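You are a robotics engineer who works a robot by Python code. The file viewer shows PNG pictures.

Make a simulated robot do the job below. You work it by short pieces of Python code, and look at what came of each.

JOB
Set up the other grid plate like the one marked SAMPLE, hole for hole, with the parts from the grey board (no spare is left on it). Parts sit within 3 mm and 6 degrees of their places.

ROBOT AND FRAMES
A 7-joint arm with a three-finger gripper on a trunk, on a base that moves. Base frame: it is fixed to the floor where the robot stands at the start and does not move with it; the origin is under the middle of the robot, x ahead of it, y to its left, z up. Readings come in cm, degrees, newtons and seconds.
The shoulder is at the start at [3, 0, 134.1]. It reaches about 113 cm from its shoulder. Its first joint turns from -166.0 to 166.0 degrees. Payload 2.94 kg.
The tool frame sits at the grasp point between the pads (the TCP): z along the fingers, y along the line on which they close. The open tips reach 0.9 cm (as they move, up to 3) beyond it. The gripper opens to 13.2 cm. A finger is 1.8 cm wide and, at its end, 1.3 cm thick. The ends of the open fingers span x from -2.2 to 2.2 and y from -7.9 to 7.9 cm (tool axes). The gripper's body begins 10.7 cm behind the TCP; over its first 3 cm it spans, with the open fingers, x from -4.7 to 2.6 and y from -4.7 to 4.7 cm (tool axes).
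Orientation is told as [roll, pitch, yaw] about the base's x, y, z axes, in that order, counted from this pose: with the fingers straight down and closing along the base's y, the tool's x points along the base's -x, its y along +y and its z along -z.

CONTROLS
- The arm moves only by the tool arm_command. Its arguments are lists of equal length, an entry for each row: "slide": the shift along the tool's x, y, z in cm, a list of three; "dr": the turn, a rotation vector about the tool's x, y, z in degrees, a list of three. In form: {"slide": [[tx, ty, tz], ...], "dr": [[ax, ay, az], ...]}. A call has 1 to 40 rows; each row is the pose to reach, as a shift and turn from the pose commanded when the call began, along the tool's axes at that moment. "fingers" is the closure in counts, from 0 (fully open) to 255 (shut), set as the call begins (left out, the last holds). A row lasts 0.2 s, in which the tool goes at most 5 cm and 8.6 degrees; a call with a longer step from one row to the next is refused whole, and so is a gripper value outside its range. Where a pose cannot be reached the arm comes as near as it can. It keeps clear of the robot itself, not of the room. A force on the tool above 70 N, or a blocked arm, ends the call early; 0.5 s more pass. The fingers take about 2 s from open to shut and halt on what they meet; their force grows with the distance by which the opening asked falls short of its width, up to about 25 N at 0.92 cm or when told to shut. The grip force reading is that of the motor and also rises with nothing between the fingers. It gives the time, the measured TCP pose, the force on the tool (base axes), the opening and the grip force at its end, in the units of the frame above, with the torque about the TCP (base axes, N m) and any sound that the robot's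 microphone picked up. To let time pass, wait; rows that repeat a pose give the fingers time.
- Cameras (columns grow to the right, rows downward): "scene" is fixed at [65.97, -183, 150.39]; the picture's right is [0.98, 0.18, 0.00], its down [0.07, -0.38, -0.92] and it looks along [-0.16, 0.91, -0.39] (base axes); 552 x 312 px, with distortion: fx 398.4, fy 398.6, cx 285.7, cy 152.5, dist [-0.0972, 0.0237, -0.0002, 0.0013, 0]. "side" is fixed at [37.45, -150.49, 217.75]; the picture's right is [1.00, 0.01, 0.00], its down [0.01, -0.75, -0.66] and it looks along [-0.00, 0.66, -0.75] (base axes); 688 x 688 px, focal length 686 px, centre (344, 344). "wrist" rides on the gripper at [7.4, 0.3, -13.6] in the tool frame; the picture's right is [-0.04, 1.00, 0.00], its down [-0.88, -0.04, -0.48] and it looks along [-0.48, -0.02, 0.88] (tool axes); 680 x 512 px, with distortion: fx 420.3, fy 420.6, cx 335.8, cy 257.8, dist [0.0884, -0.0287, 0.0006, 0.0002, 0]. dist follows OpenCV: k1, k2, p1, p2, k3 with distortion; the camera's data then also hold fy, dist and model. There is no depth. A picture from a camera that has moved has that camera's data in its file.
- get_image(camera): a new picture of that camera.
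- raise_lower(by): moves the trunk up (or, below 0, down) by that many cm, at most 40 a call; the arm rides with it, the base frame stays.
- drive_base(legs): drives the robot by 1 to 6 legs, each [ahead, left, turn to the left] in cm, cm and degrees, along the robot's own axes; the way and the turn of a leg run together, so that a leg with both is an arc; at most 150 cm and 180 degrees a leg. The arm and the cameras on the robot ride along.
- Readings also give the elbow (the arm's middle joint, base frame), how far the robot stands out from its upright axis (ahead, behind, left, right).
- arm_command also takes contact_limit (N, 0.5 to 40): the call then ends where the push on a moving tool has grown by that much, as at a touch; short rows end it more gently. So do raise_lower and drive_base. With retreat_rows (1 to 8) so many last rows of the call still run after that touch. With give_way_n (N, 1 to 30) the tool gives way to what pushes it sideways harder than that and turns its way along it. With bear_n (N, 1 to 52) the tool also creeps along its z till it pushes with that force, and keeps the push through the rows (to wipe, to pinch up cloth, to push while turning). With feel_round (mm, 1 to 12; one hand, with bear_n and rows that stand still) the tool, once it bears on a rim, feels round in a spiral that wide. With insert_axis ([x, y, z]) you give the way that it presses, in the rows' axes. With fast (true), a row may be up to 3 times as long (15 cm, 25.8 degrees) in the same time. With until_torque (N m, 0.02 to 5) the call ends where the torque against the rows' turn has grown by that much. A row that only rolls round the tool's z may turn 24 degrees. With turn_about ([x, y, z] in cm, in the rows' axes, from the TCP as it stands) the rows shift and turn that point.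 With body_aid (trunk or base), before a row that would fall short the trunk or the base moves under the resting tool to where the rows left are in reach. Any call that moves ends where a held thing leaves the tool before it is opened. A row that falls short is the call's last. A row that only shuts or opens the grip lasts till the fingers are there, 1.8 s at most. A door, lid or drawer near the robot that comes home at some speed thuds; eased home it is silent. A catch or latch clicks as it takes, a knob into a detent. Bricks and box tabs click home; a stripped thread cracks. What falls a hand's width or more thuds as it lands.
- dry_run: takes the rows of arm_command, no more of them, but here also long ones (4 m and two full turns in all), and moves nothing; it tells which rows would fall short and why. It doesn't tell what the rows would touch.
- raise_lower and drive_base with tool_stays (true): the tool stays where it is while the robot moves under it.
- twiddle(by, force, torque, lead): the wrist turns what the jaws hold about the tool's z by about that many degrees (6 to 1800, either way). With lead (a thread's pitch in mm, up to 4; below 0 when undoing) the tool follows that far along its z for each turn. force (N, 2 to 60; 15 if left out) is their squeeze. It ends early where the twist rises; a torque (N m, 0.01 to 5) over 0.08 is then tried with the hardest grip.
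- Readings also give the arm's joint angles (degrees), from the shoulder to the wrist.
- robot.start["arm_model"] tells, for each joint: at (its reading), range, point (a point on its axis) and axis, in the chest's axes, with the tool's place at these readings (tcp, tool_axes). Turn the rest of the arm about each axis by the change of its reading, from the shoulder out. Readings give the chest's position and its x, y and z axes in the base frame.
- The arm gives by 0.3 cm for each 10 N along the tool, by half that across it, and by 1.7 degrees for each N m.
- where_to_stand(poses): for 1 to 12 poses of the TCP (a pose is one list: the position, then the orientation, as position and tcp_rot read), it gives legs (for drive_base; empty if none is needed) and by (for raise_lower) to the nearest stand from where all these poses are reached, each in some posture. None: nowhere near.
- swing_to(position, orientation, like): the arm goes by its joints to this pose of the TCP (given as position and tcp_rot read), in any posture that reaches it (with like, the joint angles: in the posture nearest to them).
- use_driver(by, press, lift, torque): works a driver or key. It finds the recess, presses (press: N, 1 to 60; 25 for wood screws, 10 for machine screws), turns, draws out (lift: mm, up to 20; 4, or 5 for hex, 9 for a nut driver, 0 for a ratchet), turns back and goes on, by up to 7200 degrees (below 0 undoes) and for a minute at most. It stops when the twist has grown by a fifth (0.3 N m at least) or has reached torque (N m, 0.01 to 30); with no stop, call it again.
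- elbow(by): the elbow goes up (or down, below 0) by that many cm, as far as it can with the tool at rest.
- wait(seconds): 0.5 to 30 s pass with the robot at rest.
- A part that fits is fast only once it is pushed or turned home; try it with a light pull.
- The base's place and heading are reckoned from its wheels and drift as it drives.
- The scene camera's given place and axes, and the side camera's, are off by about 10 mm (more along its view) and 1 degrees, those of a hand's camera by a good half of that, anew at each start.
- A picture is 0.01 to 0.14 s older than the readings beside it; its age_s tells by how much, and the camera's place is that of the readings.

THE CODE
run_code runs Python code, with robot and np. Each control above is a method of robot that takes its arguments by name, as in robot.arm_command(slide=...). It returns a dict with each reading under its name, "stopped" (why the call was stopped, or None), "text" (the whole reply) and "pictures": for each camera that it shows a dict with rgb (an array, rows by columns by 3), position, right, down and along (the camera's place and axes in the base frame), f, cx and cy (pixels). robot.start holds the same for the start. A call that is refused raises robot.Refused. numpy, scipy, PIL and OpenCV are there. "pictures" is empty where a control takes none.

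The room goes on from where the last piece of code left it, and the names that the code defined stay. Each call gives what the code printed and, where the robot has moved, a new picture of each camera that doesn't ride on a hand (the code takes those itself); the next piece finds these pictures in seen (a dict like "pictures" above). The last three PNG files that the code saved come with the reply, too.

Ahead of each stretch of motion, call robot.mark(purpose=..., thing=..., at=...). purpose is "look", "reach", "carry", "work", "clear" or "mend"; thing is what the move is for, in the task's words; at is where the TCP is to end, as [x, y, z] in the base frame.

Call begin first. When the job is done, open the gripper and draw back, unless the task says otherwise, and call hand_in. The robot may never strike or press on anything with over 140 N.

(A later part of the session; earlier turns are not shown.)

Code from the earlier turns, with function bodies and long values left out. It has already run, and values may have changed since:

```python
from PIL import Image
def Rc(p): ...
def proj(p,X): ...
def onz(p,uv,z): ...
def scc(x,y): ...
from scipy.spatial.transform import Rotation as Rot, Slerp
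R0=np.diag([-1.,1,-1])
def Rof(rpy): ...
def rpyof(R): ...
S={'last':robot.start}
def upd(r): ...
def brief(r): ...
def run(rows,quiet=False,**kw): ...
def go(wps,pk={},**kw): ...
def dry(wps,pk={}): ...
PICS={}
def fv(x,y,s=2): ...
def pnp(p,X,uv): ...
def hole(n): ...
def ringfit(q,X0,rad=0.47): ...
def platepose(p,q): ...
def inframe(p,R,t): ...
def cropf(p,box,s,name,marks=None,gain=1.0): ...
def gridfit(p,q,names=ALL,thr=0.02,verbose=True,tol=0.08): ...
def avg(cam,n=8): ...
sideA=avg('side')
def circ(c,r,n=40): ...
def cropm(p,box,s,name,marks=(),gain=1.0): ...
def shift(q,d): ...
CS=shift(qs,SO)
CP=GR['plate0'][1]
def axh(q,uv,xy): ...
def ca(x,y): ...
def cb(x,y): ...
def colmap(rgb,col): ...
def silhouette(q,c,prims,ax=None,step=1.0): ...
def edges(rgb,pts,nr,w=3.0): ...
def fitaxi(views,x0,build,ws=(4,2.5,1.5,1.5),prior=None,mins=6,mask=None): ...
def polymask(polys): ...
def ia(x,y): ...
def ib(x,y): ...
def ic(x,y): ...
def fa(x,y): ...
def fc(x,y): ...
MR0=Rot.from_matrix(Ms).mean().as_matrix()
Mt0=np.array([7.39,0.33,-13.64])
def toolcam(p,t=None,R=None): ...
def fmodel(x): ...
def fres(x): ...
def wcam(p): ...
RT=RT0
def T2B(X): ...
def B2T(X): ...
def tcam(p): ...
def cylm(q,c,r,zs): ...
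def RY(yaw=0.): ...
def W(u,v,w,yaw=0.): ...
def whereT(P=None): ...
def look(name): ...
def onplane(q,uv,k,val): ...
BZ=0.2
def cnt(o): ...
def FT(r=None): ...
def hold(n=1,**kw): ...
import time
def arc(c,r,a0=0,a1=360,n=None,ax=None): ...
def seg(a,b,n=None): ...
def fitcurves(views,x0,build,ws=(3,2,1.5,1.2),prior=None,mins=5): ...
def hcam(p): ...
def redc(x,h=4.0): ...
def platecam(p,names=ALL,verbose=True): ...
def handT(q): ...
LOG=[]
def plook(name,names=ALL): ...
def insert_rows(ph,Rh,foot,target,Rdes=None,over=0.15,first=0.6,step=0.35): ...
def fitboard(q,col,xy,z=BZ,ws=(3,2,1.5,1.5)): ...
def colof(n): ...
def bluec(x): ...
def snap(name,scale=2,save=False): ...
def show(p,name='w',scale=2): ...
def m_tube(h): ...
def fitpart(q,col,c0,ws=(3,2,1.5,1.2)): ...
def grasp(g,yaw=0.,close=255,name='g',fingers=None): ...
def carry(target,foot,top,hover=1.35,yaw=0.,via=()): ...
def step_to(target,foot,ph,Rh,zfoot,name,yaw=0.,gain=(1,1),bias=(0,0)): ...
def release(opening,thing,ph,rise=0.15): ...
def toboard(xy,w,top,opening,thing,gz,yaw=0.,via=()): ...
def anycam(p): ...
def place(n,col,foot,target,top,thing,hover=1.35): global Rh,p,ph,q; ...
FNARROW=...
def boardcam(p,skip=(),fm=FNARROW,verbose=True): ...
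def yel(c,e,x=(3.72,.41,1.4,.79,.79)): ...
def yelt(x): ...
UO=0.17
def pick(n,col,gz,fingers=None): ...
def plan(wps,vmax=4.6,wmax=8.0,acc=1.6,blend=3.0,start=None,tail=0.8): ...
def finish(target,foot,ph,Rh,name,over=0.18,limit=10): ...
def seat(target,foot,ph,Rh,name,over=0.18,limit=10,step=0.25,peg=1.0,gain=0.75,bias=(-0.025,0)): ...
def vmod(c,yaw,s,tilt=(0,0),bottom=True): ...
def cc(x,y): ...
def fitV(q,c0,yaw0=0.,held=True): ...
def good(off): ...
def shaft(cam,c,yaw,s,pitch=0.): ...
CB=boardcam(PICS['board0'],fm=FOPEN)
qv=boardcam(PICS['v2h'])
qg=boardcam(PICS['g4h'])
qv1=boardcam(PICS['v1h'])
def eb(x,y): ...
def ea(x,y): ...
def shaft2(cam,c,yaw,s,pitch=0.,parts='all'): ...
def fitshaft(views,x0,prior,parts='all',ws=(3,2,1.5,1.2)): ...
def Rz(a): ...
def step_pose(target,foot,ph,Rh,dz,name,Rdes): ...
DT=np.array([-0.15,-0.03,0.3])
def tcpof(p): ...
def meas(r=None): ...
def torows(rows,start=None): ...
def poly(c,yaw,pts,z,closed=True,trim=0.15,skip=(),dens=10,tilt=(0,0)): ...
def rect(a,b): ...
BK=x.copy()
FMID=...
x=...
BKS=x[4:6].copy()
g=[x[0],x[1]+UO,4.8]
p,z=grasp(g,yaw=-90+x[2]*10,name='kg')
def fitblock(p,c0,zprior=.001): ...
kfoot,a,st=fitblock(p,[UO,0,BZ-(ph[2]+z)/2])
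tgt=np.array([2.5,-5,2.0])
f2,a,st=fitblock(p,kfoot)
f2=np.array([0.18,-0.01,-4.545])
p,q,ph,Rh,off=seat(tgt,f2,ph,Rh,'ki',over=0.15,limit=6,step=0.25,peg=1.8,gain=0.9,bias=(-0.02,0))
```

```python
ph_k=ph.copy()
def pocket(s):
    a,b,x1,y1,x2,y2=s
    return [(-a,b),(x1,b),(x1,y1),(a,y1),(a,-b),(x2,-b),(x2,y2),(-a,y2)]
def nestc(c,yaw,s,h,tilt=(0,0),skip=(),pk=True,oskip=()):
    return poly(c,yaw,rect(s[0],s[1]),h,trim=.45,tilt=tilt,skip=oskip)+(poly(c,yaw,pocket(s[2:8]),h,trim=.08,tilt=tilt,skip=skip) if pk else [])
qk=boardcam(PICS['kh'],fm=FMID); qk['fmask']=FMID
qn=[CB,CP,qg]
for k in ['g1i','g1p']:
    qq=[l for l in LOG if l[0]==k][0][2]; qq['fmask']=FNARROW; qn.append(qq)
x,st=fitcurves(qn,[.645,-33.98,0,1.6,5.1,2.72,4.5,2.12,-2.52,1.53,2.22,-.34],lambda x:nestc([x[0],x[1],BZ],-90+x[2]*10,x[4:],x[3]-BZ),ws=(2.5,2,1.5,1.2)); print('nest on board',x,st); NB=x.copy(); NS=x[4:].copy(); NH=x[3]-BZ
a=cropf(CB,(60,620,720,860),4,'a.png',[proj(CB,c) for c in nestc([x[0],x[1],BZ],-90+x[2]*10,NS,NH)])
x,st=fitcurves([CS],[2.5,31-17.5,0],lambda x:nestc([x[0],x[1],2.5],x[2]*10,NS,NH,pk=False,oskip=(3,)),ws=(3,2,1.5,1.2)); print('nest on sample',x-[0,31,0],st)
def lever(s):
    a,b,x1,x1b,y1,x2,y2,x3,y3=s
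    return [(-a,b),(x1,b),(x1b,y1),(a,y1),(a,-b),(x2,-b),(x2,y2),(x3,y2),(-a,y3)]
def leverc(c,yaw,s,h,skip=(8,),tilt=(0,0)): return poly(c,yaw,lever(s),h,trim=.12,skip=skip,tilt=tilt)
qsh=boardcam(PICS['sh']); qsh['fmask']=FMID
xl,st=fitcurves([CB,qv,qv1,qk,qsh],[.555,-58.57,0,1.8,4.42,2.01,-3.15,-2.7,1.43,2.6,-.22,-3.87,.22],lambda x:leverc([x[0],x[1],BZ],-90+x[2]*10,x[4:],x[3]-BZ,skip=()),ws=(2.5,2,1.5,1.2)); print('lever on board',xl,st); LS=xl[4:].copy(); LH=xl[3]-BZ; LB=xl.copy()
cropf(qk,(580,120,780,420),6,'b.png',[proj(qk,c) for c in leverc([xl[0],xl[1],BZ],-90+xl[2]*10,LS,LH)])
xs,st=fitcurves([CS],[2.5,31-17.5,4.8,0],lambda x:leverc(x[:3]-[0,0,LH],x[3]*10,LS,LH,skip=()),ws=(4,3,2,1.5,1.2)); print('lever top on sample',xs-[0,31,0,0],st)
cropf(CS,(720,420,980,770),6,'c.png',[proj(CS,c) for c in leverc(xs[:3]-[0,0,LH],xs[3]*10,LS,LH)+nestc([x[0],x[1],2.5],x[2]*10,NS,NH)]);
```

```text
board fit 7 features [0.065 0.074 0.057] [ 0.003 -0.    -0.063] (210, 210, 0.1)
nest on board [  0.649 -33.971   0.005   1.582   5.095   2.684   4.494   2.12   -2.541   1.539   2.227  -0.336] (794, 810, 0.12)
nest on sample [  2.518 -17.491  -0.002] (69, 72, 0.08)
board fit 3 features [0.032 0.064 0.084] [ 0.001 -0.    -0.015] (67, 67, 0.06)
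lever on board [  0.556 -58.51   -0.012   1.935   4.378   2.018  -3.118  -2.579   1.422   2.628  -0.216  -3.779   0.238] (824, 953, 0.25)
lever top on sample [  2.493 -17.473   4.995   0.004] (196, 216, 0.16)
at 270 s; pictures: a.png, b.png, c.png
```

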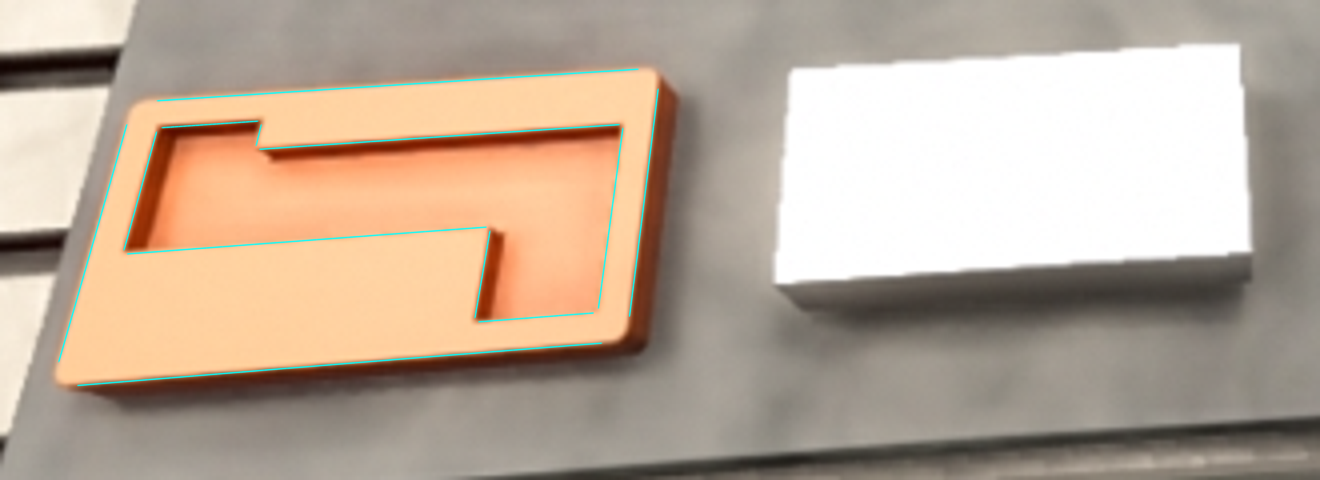

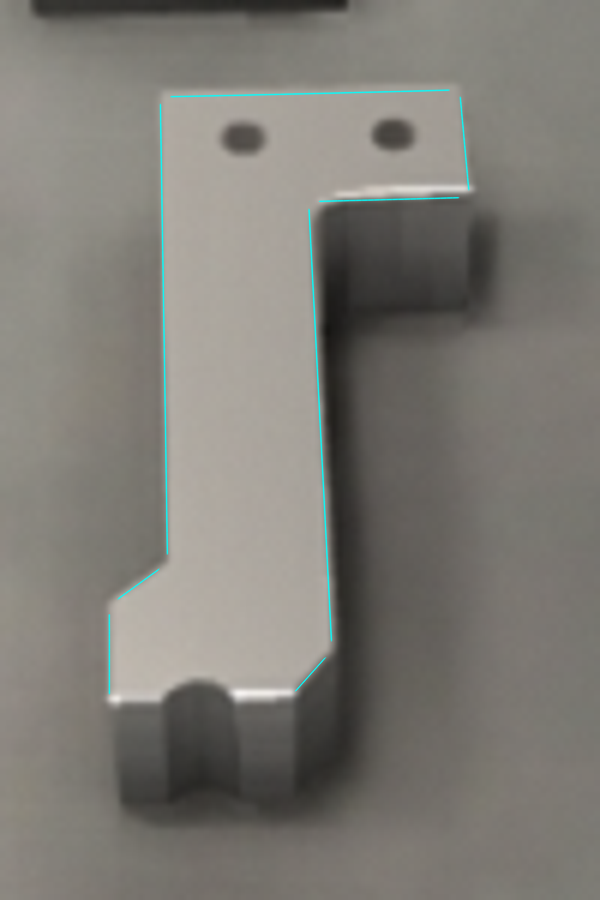

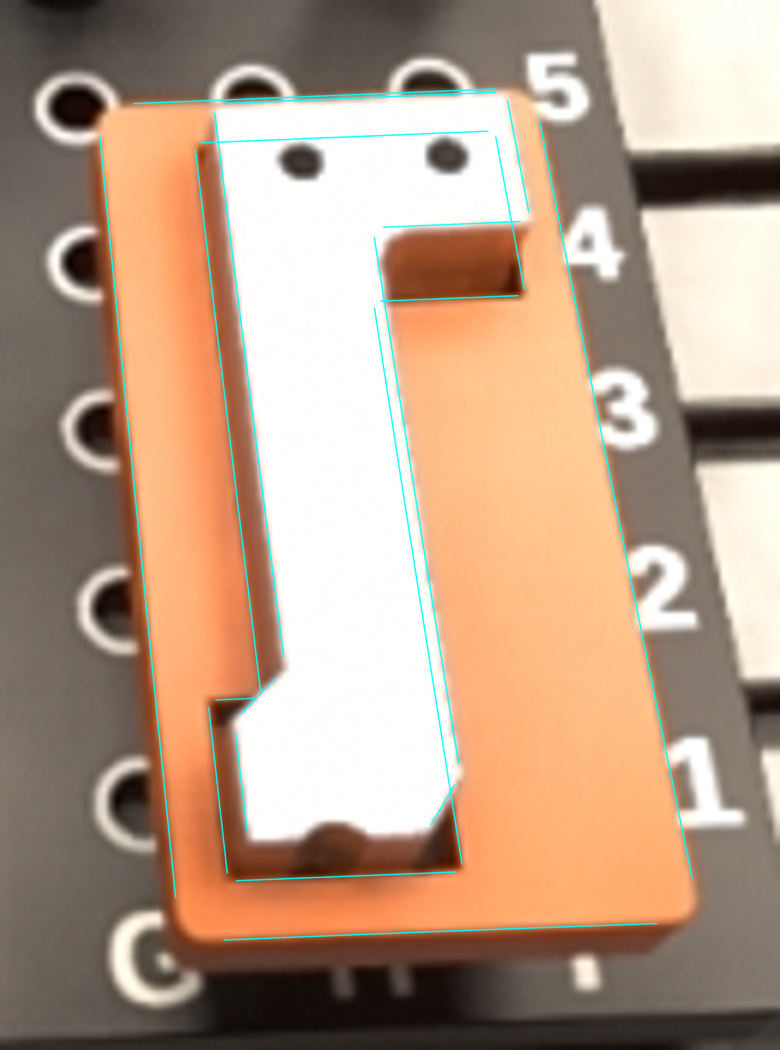

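```python
release(5.2,'aluminium block on the blue pins',ph_k)
toboard((NB[0],NB[1]+UO),6.6,9.0,6.6,'orange nest',3.9,yaw=-90)
p=snap('nh',save=True)
FWIDE=polymask([[(160,0),(440,0),(530,290),(578,470),(575,642),(470,644),(400,590),(350,520),(280,420),(260,120)],[(960,0),(1160,0),(1095,330),(1025,440),(975,520),(910,578),(800,580),(800,470),(860,265),(915,220)]])
q=boardcam(p,fm=FWIDE); ph,Rh=handT(q); print(ph,Rot.from_matrix(Rh).as_euler('xyz',degrees=True)); del q['fmask']
x,st=fitcurves([q],[NB[0],NB[1],0],lambda x:nestc([x[0],x[1],BZ],-90+x[2]*10,NS,NH)); print(x,st)
```

```text
board fit 5 features [ 0.035 -0.087  0.178] [-0.001 -0.001 -0.014] (136, 136, 0.08)
[  0.611 -33.875   6.538] [  0.01    0.105 -89.981]
[  0.659 -34.016  -0.01 ] (288, 288, 0.11)
at 274 s; pictures: scene, side, nh.png
```

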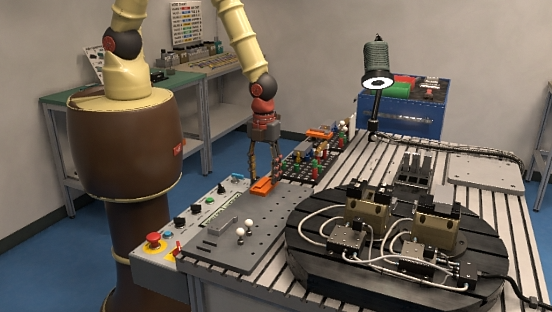

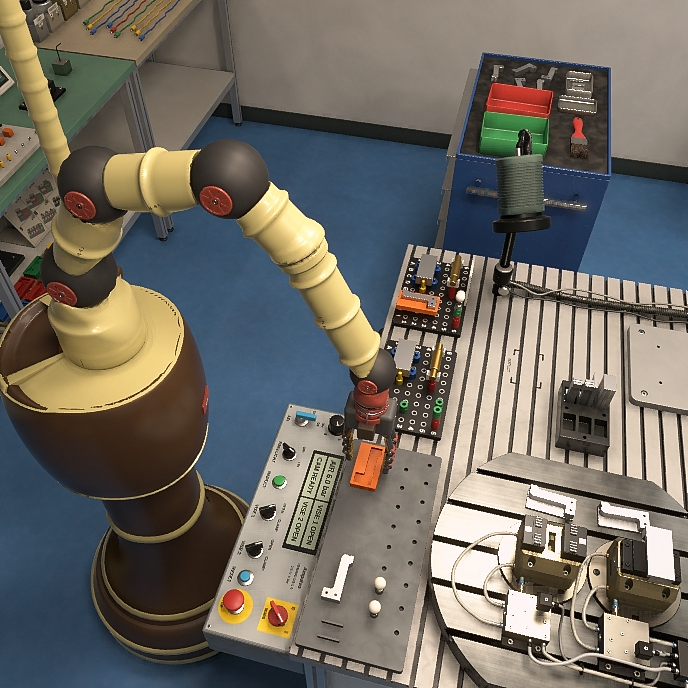

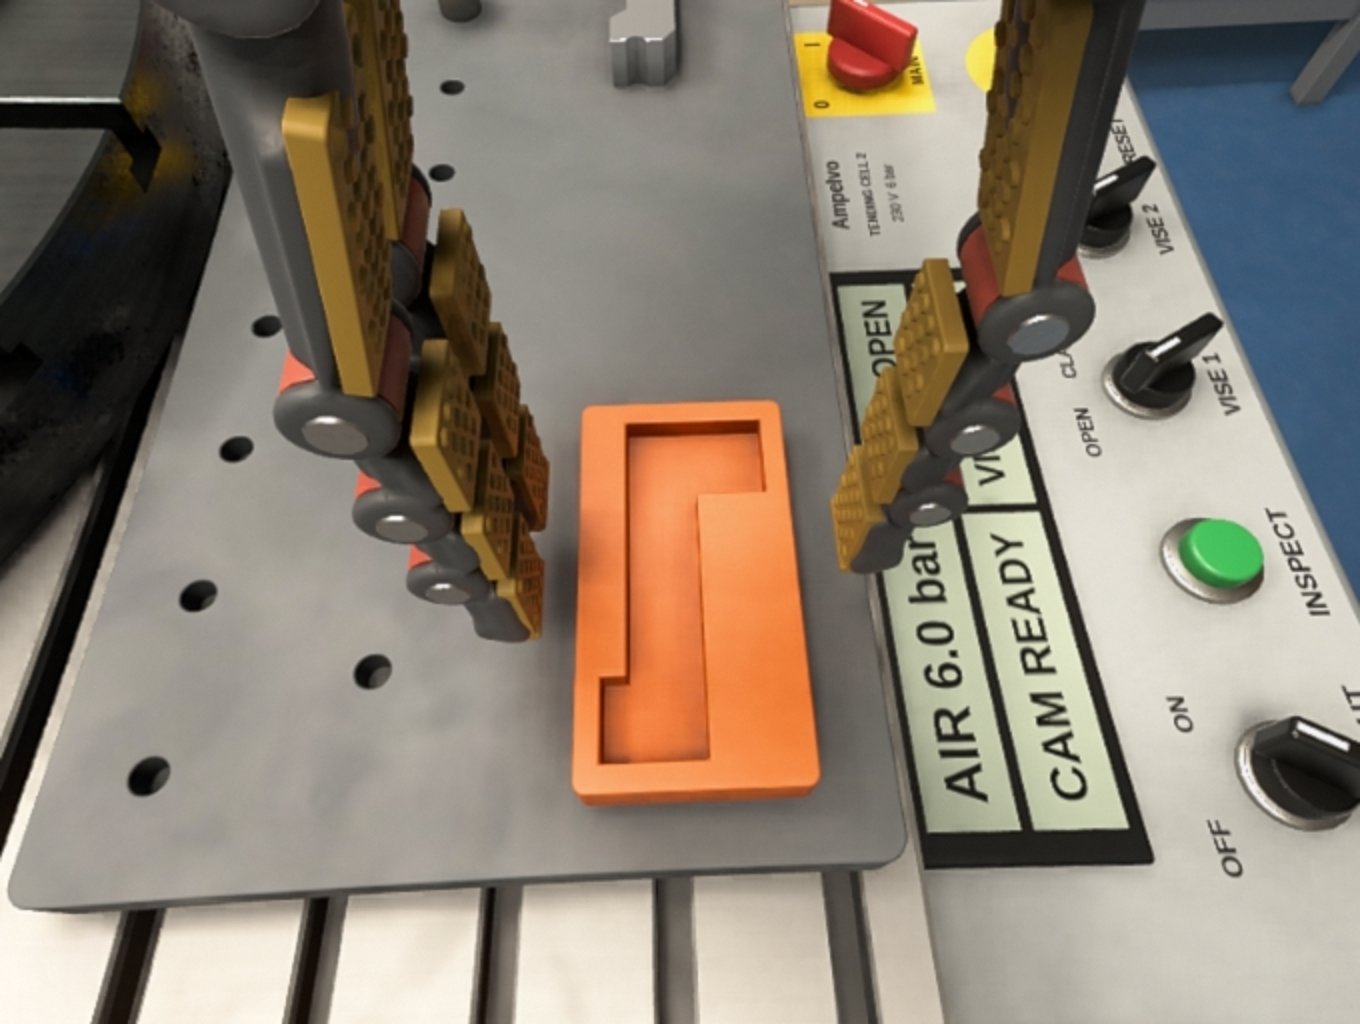

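```python
S['cmd']=(T2B(ph),RT@Rh@R0)
g=[x[0],x[1]+UO,3.95]; robot.mark(purpose='reach',thing='orange nest',at=list(map(float,T2B(g))))
p,z=grasp(g,yaw=-90,name='ng')
q=boardcam(p,fm=FWIDE); ph,Rh=handT(q); print(ph,z)
def fitnest(p,c0,zp=1,tp=.0001):
    x,st=fitcurves([hcam(p)],[*c0,0,0,0],lambda x:nestc(x[:3],x[3]*10,NS,NH,tilt=(x[4]*10,x[5]*10)),prior=[1,1,zp,1,tp,tp]); return x[:3],x[3:]*10,st
nfoot,a,st=fitnest(p,[UO,0,BZ-(ph[2]+z)/2]); print(nfoot,a,st,BZ-(ph[2]+z)/2)
S['cmd']=(T2B(ph),RT@Rh@R0)
tgt=np.array([2.5,-17.5,2.5])
robot.mark(purpose='carry',thing='orange nest onto the green standoffs H1 and H3',at=list(map(float,T2B(tgt-nfoot))))
c,aa=whereT(); e=tgt-nfoot
r=go([W(c[0],c[1],8.9,aa[2]),W(e[0],e[1],8.9,0),W(e[0],e[1],e[2]+1.6,0)],pk=dict(blend=[2.0,.5],acc=1.2))
p,q,ph,Rh=plook('np'); show(p)
f2,a,st=fitnest(p,nfoot); print(f2,a,st,'off',ph+Rh@f2-tgt,fitnest(p,nfoot,1,1))
```

```text
grip: open 5.4 force 24.4 F [-0.136  0.296  1.03 ] z readings [3.893 3.933 3.851] asked 3.95
board fit 5 features [-0.08  -0.013  0.119] [-0.001 -0.     0.07 ] (150, 150, 0.09)
[  0.716 -33.742   3.969] 3.906802398657276
[ 0.306 -0.011 -3.774] [ 0.164 -0.    -0.   ] (283, 288, 0.14) -3.7381106398196677
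t 282.4 pos [47.55, -59.87, 98.71] rot [-0.3, 0.0, -14.3] F [0.1, -0.8, -1.0] T [0.04, -0.04, -0.03] open 5.4 grip 23.8 stop None
7 rings, rms px 0.022
hand by grid [  2.069 -17.476   7.866] [-0.271  0.206 -0.28 ] by reading [  2.148 -17.507   7.926] [-0.355  0.237 -0.324] asked [  2.194 -17.489   7.874] [0. 0. 0.]
[ 0.332 -0.012 -3.794] [0.078 0.    0.   ] (265, 288, 0.18) off [-0.113 -0.007  1.57 ] (array([ 0.321, -0.004, -3.776]), array([0.102, 0.357, 0.112]), (265, 288, 0.14))
at 282 s; pictures: scene, side, w.png
```

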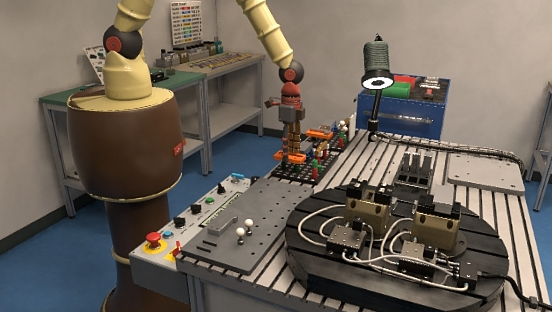

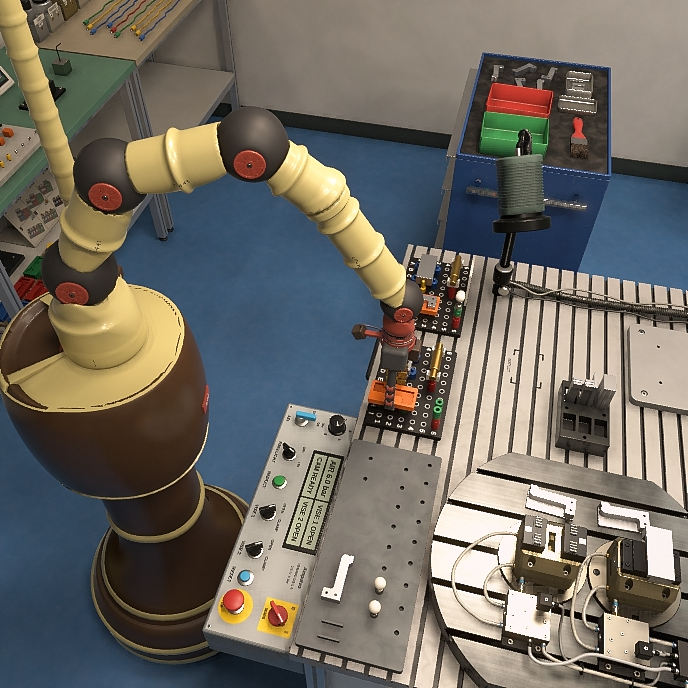

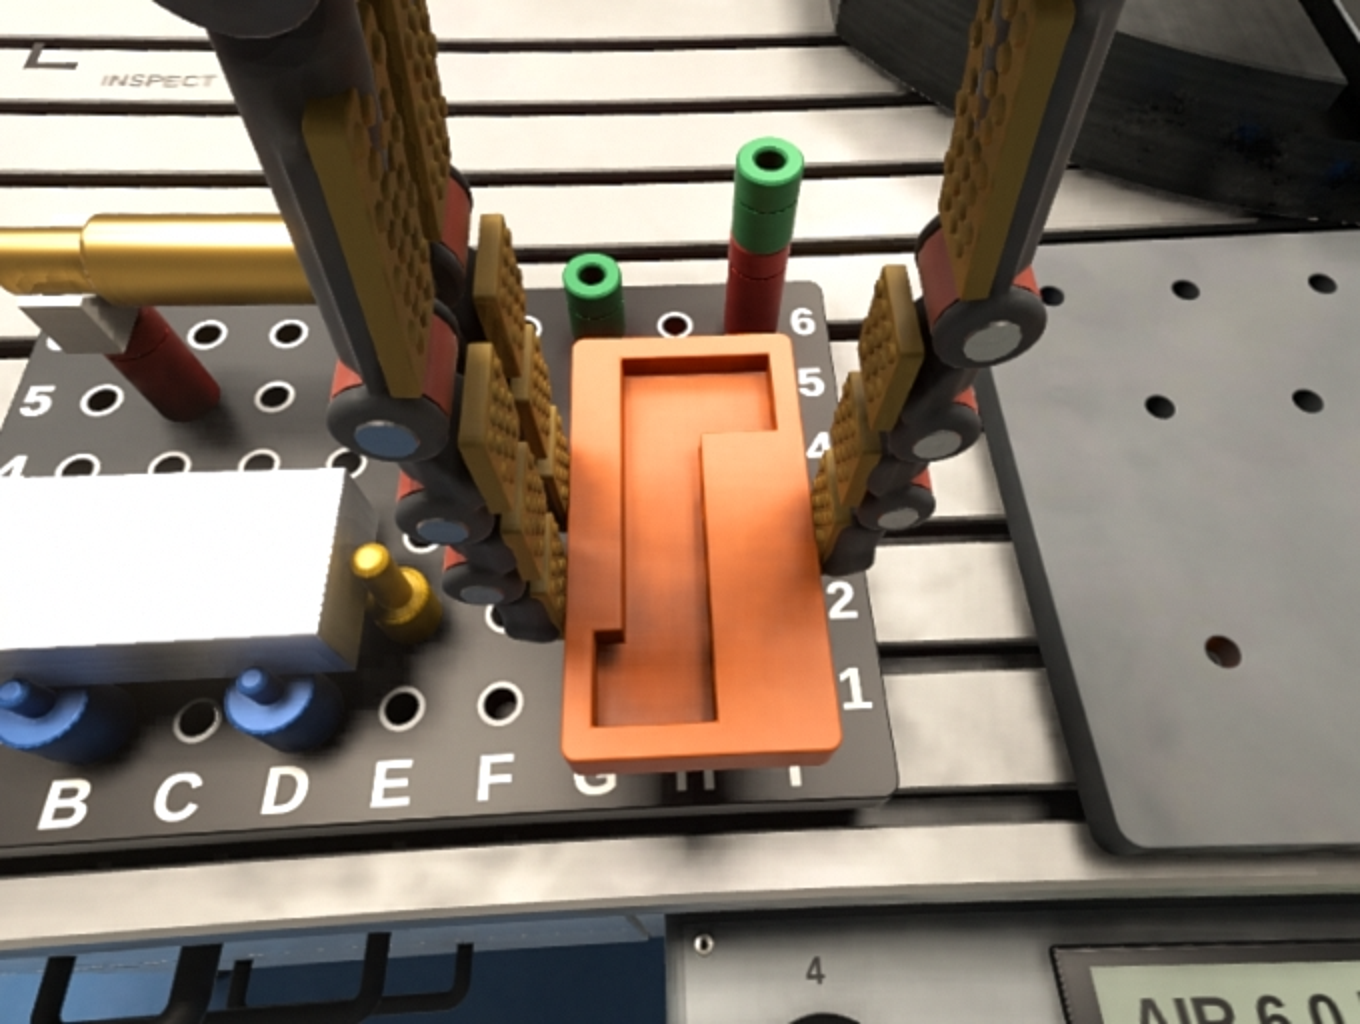

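```python
hx=onz(q,[fv(1222,651)],BZ)[0]; print('board hole of the nest',hx)
assert abs(hx[0]-.65)<.15 and abs(hx[1]+31.48)<.15
f2=np.array([0.315,-0.01,-3.77])
p,q,ph,Rh,off=seat(tgt,f2,ph,Rh,'ni',over=0.17,limit=10,gain=0.75,bias=(-0.01,0))
show(p); print(fitnest(p,f2,1,1))
```

```text
board hole of the nest [  0.653 -31.446   0.2  ]
F [-0.267  0.242  2.2  ] stop None
7 rings, rms px 0.033
hand by grid [  2.19  -17.489   6.218] [-0.114  0.05   0.219] by reading [  2.277 -17.563   6.229] [-0.189  0.043  0.159] asked [  2.156 -17.472   6.101] [-0.271  0.206 -0.28 ]
foot at [  2.501 -17.505   2.448] off [ 0.001 -0.005 -0.052]
(array([ 0.321, -0.006, -3.777]), array([0.098, 0.293, 0.122]), (274, 288, 0.14))
at 284 s; pictures: scene, side, w.png
```

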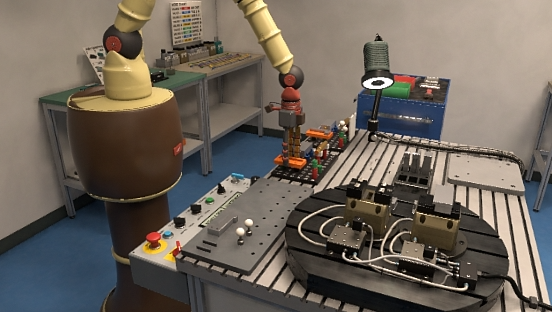

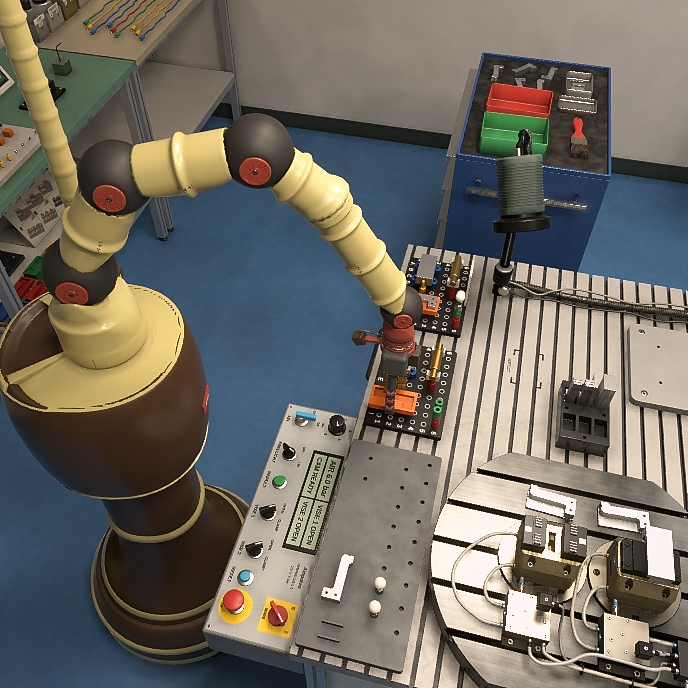

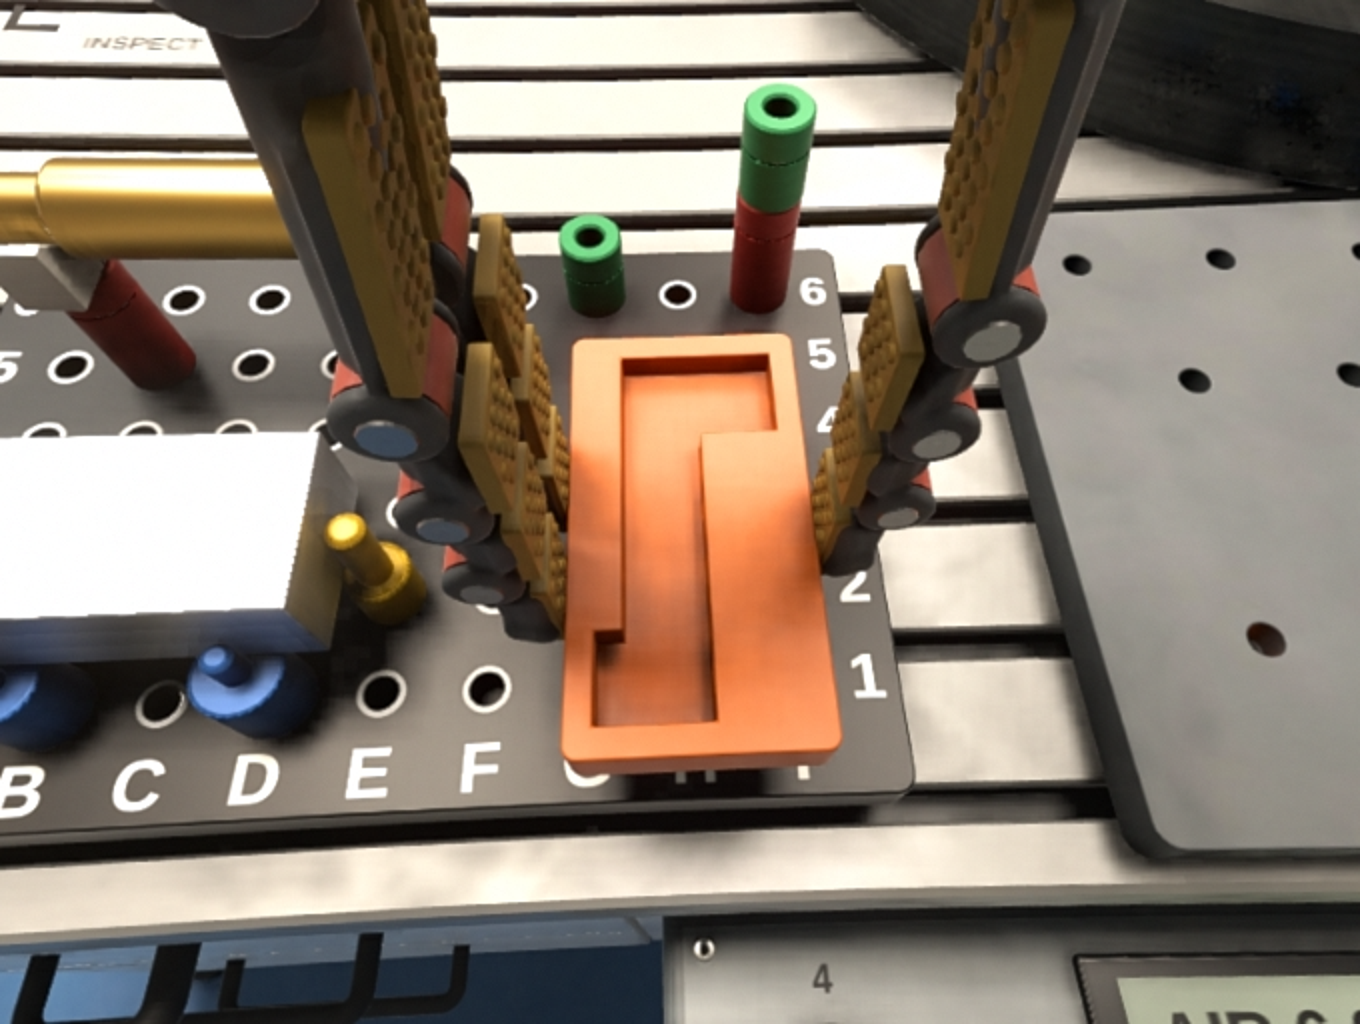

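```python
hq=hcam(p)
xx,st=fitcurves([hq],[0.8],lambda x:[f2+seg([NS[2],-1.8,NH-x[0]],[NS[2],1.2,NH-x[0]],30)],ws=(3,2,1.5)); print('pocket depth',xx,st)
release(6.4,'orange nest on H1 and H3',ph)
gl=np.array([LB[0]+0.6,LB[1]-0.35+UO])
c,aa=whereT()
robot.mark(purpose='reach',thing='L-shaped lever',at=list(map(float,T2B([*gl,4.5]))))
r=go([W(c[0],c[1],8.6,0),W(*gl,8.6,-90),W(*gl,6.8,-90)],pk=dict(blend=[.8,1],acc=1.3))
time.sleep(.3); p=snap('lh',save=True)
```

```text
pocket depth [0.755] (30, 30, 0.09)
t 290.5 pos [36.27, -99.74, 97.4] rot [0.2, -0.1, -104.2] F [-0.4, 1.1, 0.0] T [-0.04, 0.01, 0.01] open 6.43 grip 0.1 stop None
at 290 s; pictures: scene, side, lh.png
```

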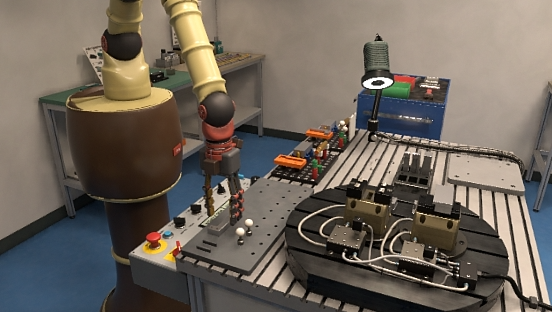

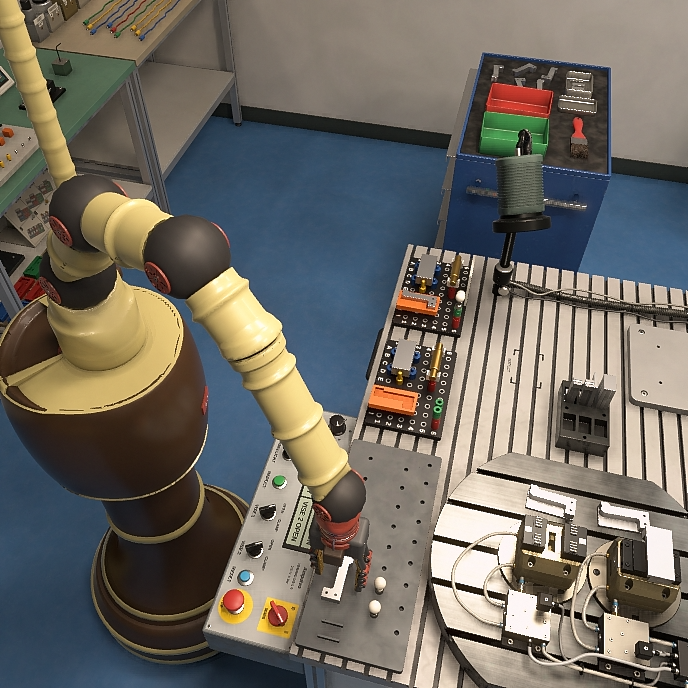

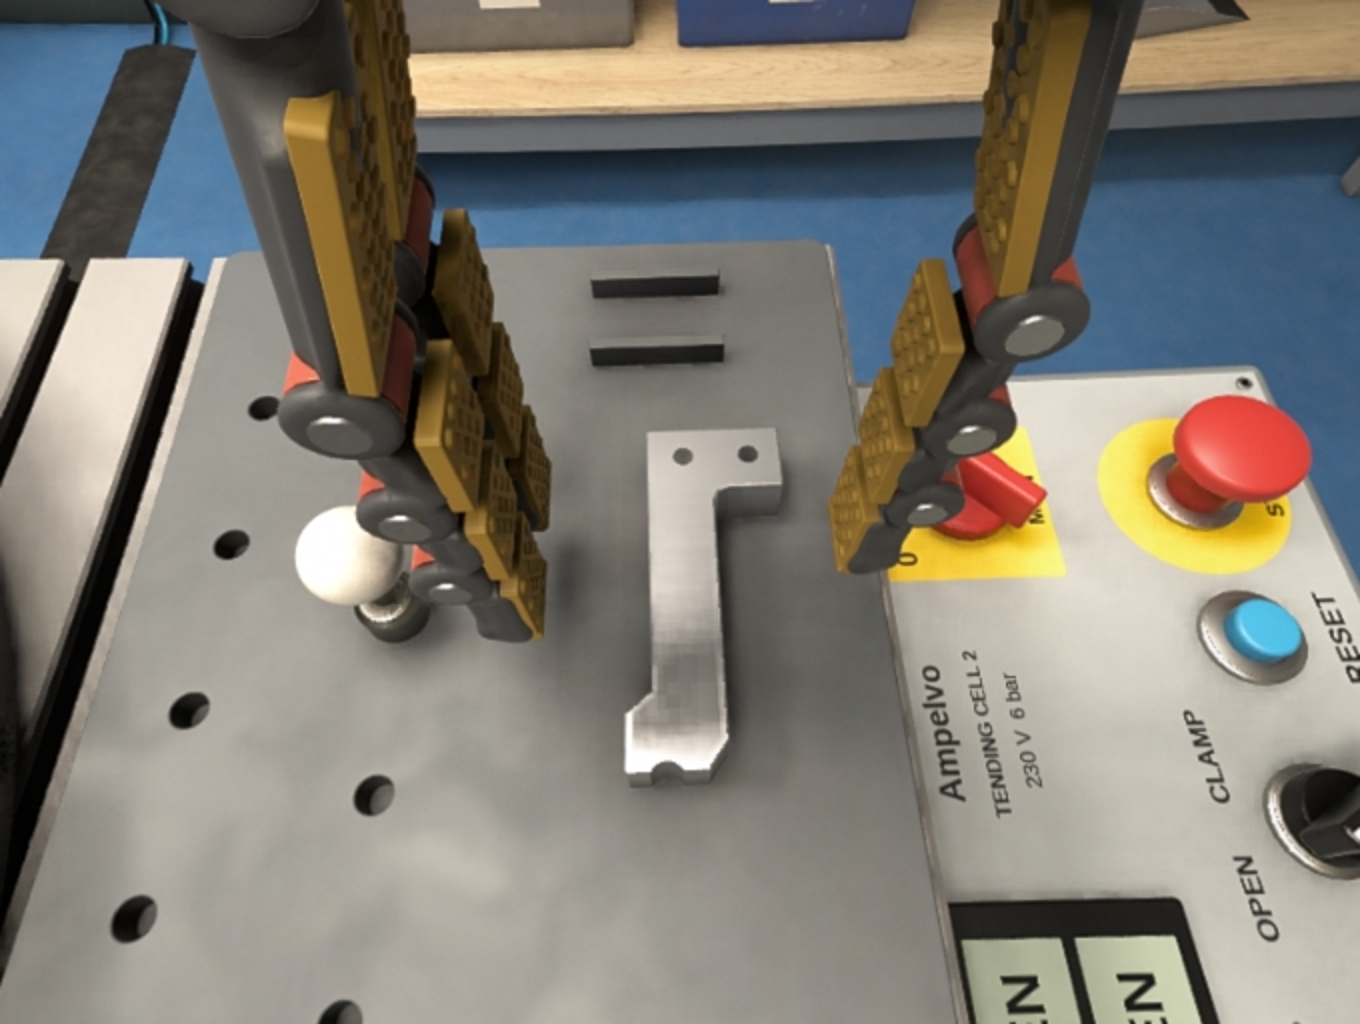

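```python
q=boardcam(p,fm=FWIDE); ph,Rh=handT(q); print(ph,Rot.from_matrix(Rh).as_euler('xyz',degrees=True)); ql=dict(q); del ql['fmask']
xl,st=fitcurves([ql,CB,qv,qsh],LB,lambda x:leverc([x[0],x[1],BZ],-90+x[2]*10,x[4:],x[3]-BZ,skip=(8,)),ws=(2,1.5,1.2)); print('lever on board',xl,st)
def levc2(c,yaw,s,h,tilt=(0,0)):
    R=Rot.from_euler('xyz',[tilt[0],tilt[1],yaw],degrees=True).as_matrix()
    return leverc(c,yaw,s,h,skip=(8,),tilt=tilt)+[np.array(c)+seg([-s[0],s[8]+.08,h],[-s[0],s[8]+.45,h],12)@R.T,np.array(c)+seg([-s[0],s[1]-.45,h],[-s[0],s[1]-.08,h],12)@R.T]
xl2,st=fitcurves([ql],xl,lambda x:levc2([x[0],x[1],BZ],-90+x[2]*10,x[4:],x[3]-BZ),ws=(2,1.5,1.2),prior=[1,1,1,.001]+[1]*9); print('this view',xl2,st)
LS=xl2[4:].copy(); LH=xl2[3]-BZ
cropf(p,(590,400,820,810),6,'a.png',[proj(ql,c) for c in levc2([xl2[0],xl2[1],BZ],-90+xl2[2]*10,LS,LH)])
S['cmd']=(T2B(ph),RT@Rh@R0)
yb=(LS[4]+LS[6])/2
g=np.r_[xl2[:2],0]+Rz(-90+xl2[2]*10)@[0.3-UO,yb+0.01,0]; g[2]=4.52
robot.mark(purpose='reach',thing='L-shaped lever',at=list(map(float,T2B(g))))
p,z=grasp(g,yaw=-90+xl2[2]*10,name='lg',fingers=cnt(3.0))
q=boardcam(p); ph,Rh=handT(q); print(ph,z)
def fitlever(p,c0,zp=1,tp=.0001):
    x,st=fitcurves([hcam(p)],[*c0,0,0],lambda x:levc2(x[:3],x[3]*10,LS,LH,tilt=(0,x[4]*10)),prior=[1,1,zp,1,tp]); return x[:3],x[3:]*10,st
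known=Rh.T@(np.r_[xl2[:2],BZ]-ph)
lfoot,a,st=fitlever(p,known); print(lfoot,a,st,known); show(p)
```

```text
board fit 5 features [ 0.017 -0.138  0.121] [-0.002 -0.     0.095] (140, 140, 0.11)
[  0.991 -58.726   6.7  ] [  0.131   0.105 -90.123]
lever on board [  -0.163 -331.081   -0.018    1.934 -268.2      2.01  -276.078 -274.967    1.416 -269.954   -0.232 -276.095 -305.502] (461, 520, 0.21)
this view [   0.073 -331.192   -0.01     1.934 -268.273    2.019 -275.844 -275.106    1.42  -270.029   -0.232 -275.934 -305.502] (137, 147, 0.11)
grip: open 0.03 force 15.7 F [ 0.104 -0.17  -0.33 ] z readings [6.673 6.623 6.361] asked 4.52
Traceback (most recent call last):
  File "code73", line 15, in <module>
    q=boardcam(p); ph,Rh=handT(q); print(ph,z)
  File "code40", line 20, in boardcam
    x,st=fitcurves([q],np.zeros(7),bld,ws=(3.5,2,1.3,1.0),prior=[.2,.2,.2,.002,.002,.02,.03])
         ~~~~~~~~~^^^^^^^^^^^^^^^^^^^^^^^^^^^^^^^^^^^^^^^^^^^^^^^^^^^^^^^^^^^^^^^^^^^^^^^^^^^
  File "code25", line 16, in fitcurves
    dx=x.copy();dx[k]+=0.01;pert.append(np.vstack(build(dx)))
                                        ~~~~~~~~~^^^^^^^^^^^
ValueError: need at least one array to concatenate
at 300 s; pictures: scene, side, a.png
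```

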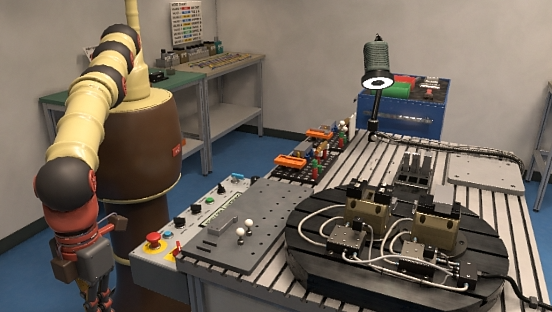

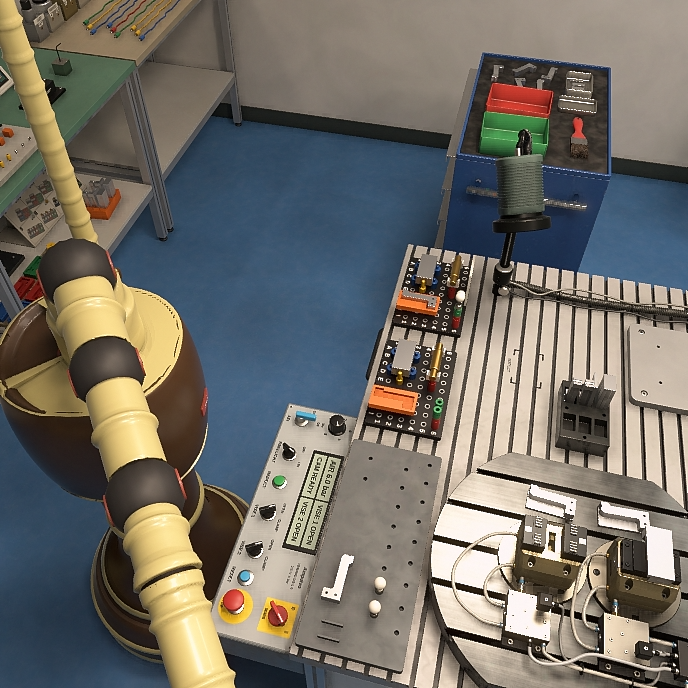

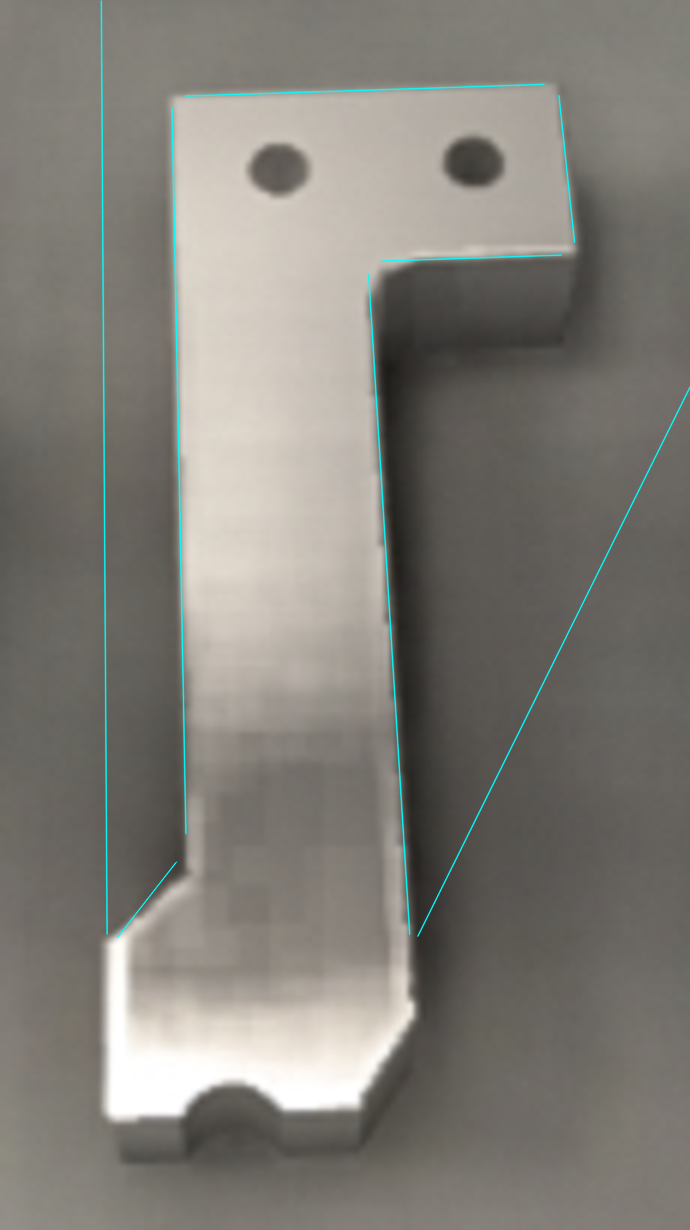

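```python
print(S['last']['text'])
p=snap('oops',save=True); print(whereT(tcpof(p)),tcpof(p)[0], 'commanded in my books',whereT())
s2=avg('side'); c2=avg('scene')
Image.fromarray(np.hstack([np.array(Image.fromarray(a['rgb'][400:688,200:480]).resize((700,720),Image.BICUBIC)) for a in (sideA,s2)])).save('a.png')
print(robot.dry_run(slide=[[0,0,0]],dr=[[0,0,0]])['text'])
```

```text
time: 299.7
position: [26.03, -140.35, 97.5]
tcp_rot: [0.0, -0.1, -104.2]
contact_force: [0.7, -0.3, 0.2]
mean force: [0.06, -0.19, -0.33]
ft_torque: [0.01, 0.0, 0.02]
opening: 0.03
grip_force: 15.7
joint angles: [64.4, 95.2, -9.4, 16.3, -0.1, 77.4, 38.9]
elbow: [8.43, -102.0, 129.42]
joints allow a turn about the tool's z of: [130.0, -210.0]
trunk travel left (down, up): [-40.5, 13.5]
robot x, y, heading: [-13.31, -61.05, -0.8]
stands out: [46.2, 27.0, 27.0, 83.7]
chest position: [-13.05, -61.95, 133.86]
chest axes: [[0.9999, -0.0149, -0.0037], [0.0149, 0.9999, 0.0057], [0.0036, -0.0057, 1.0]]
(array([   0.823, -100.505,    6.361]), array([  0.04 ,  -0.14 , -90.098])) [  26.075 -140.146   97.238] commanded in my books (array([   0.676, -331.323,    4.52 ]), array([  0.   ,   0.   , -90.102]))
every row is in reach
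at 300 s; pictures: scene, side, oops.png, a.png
```

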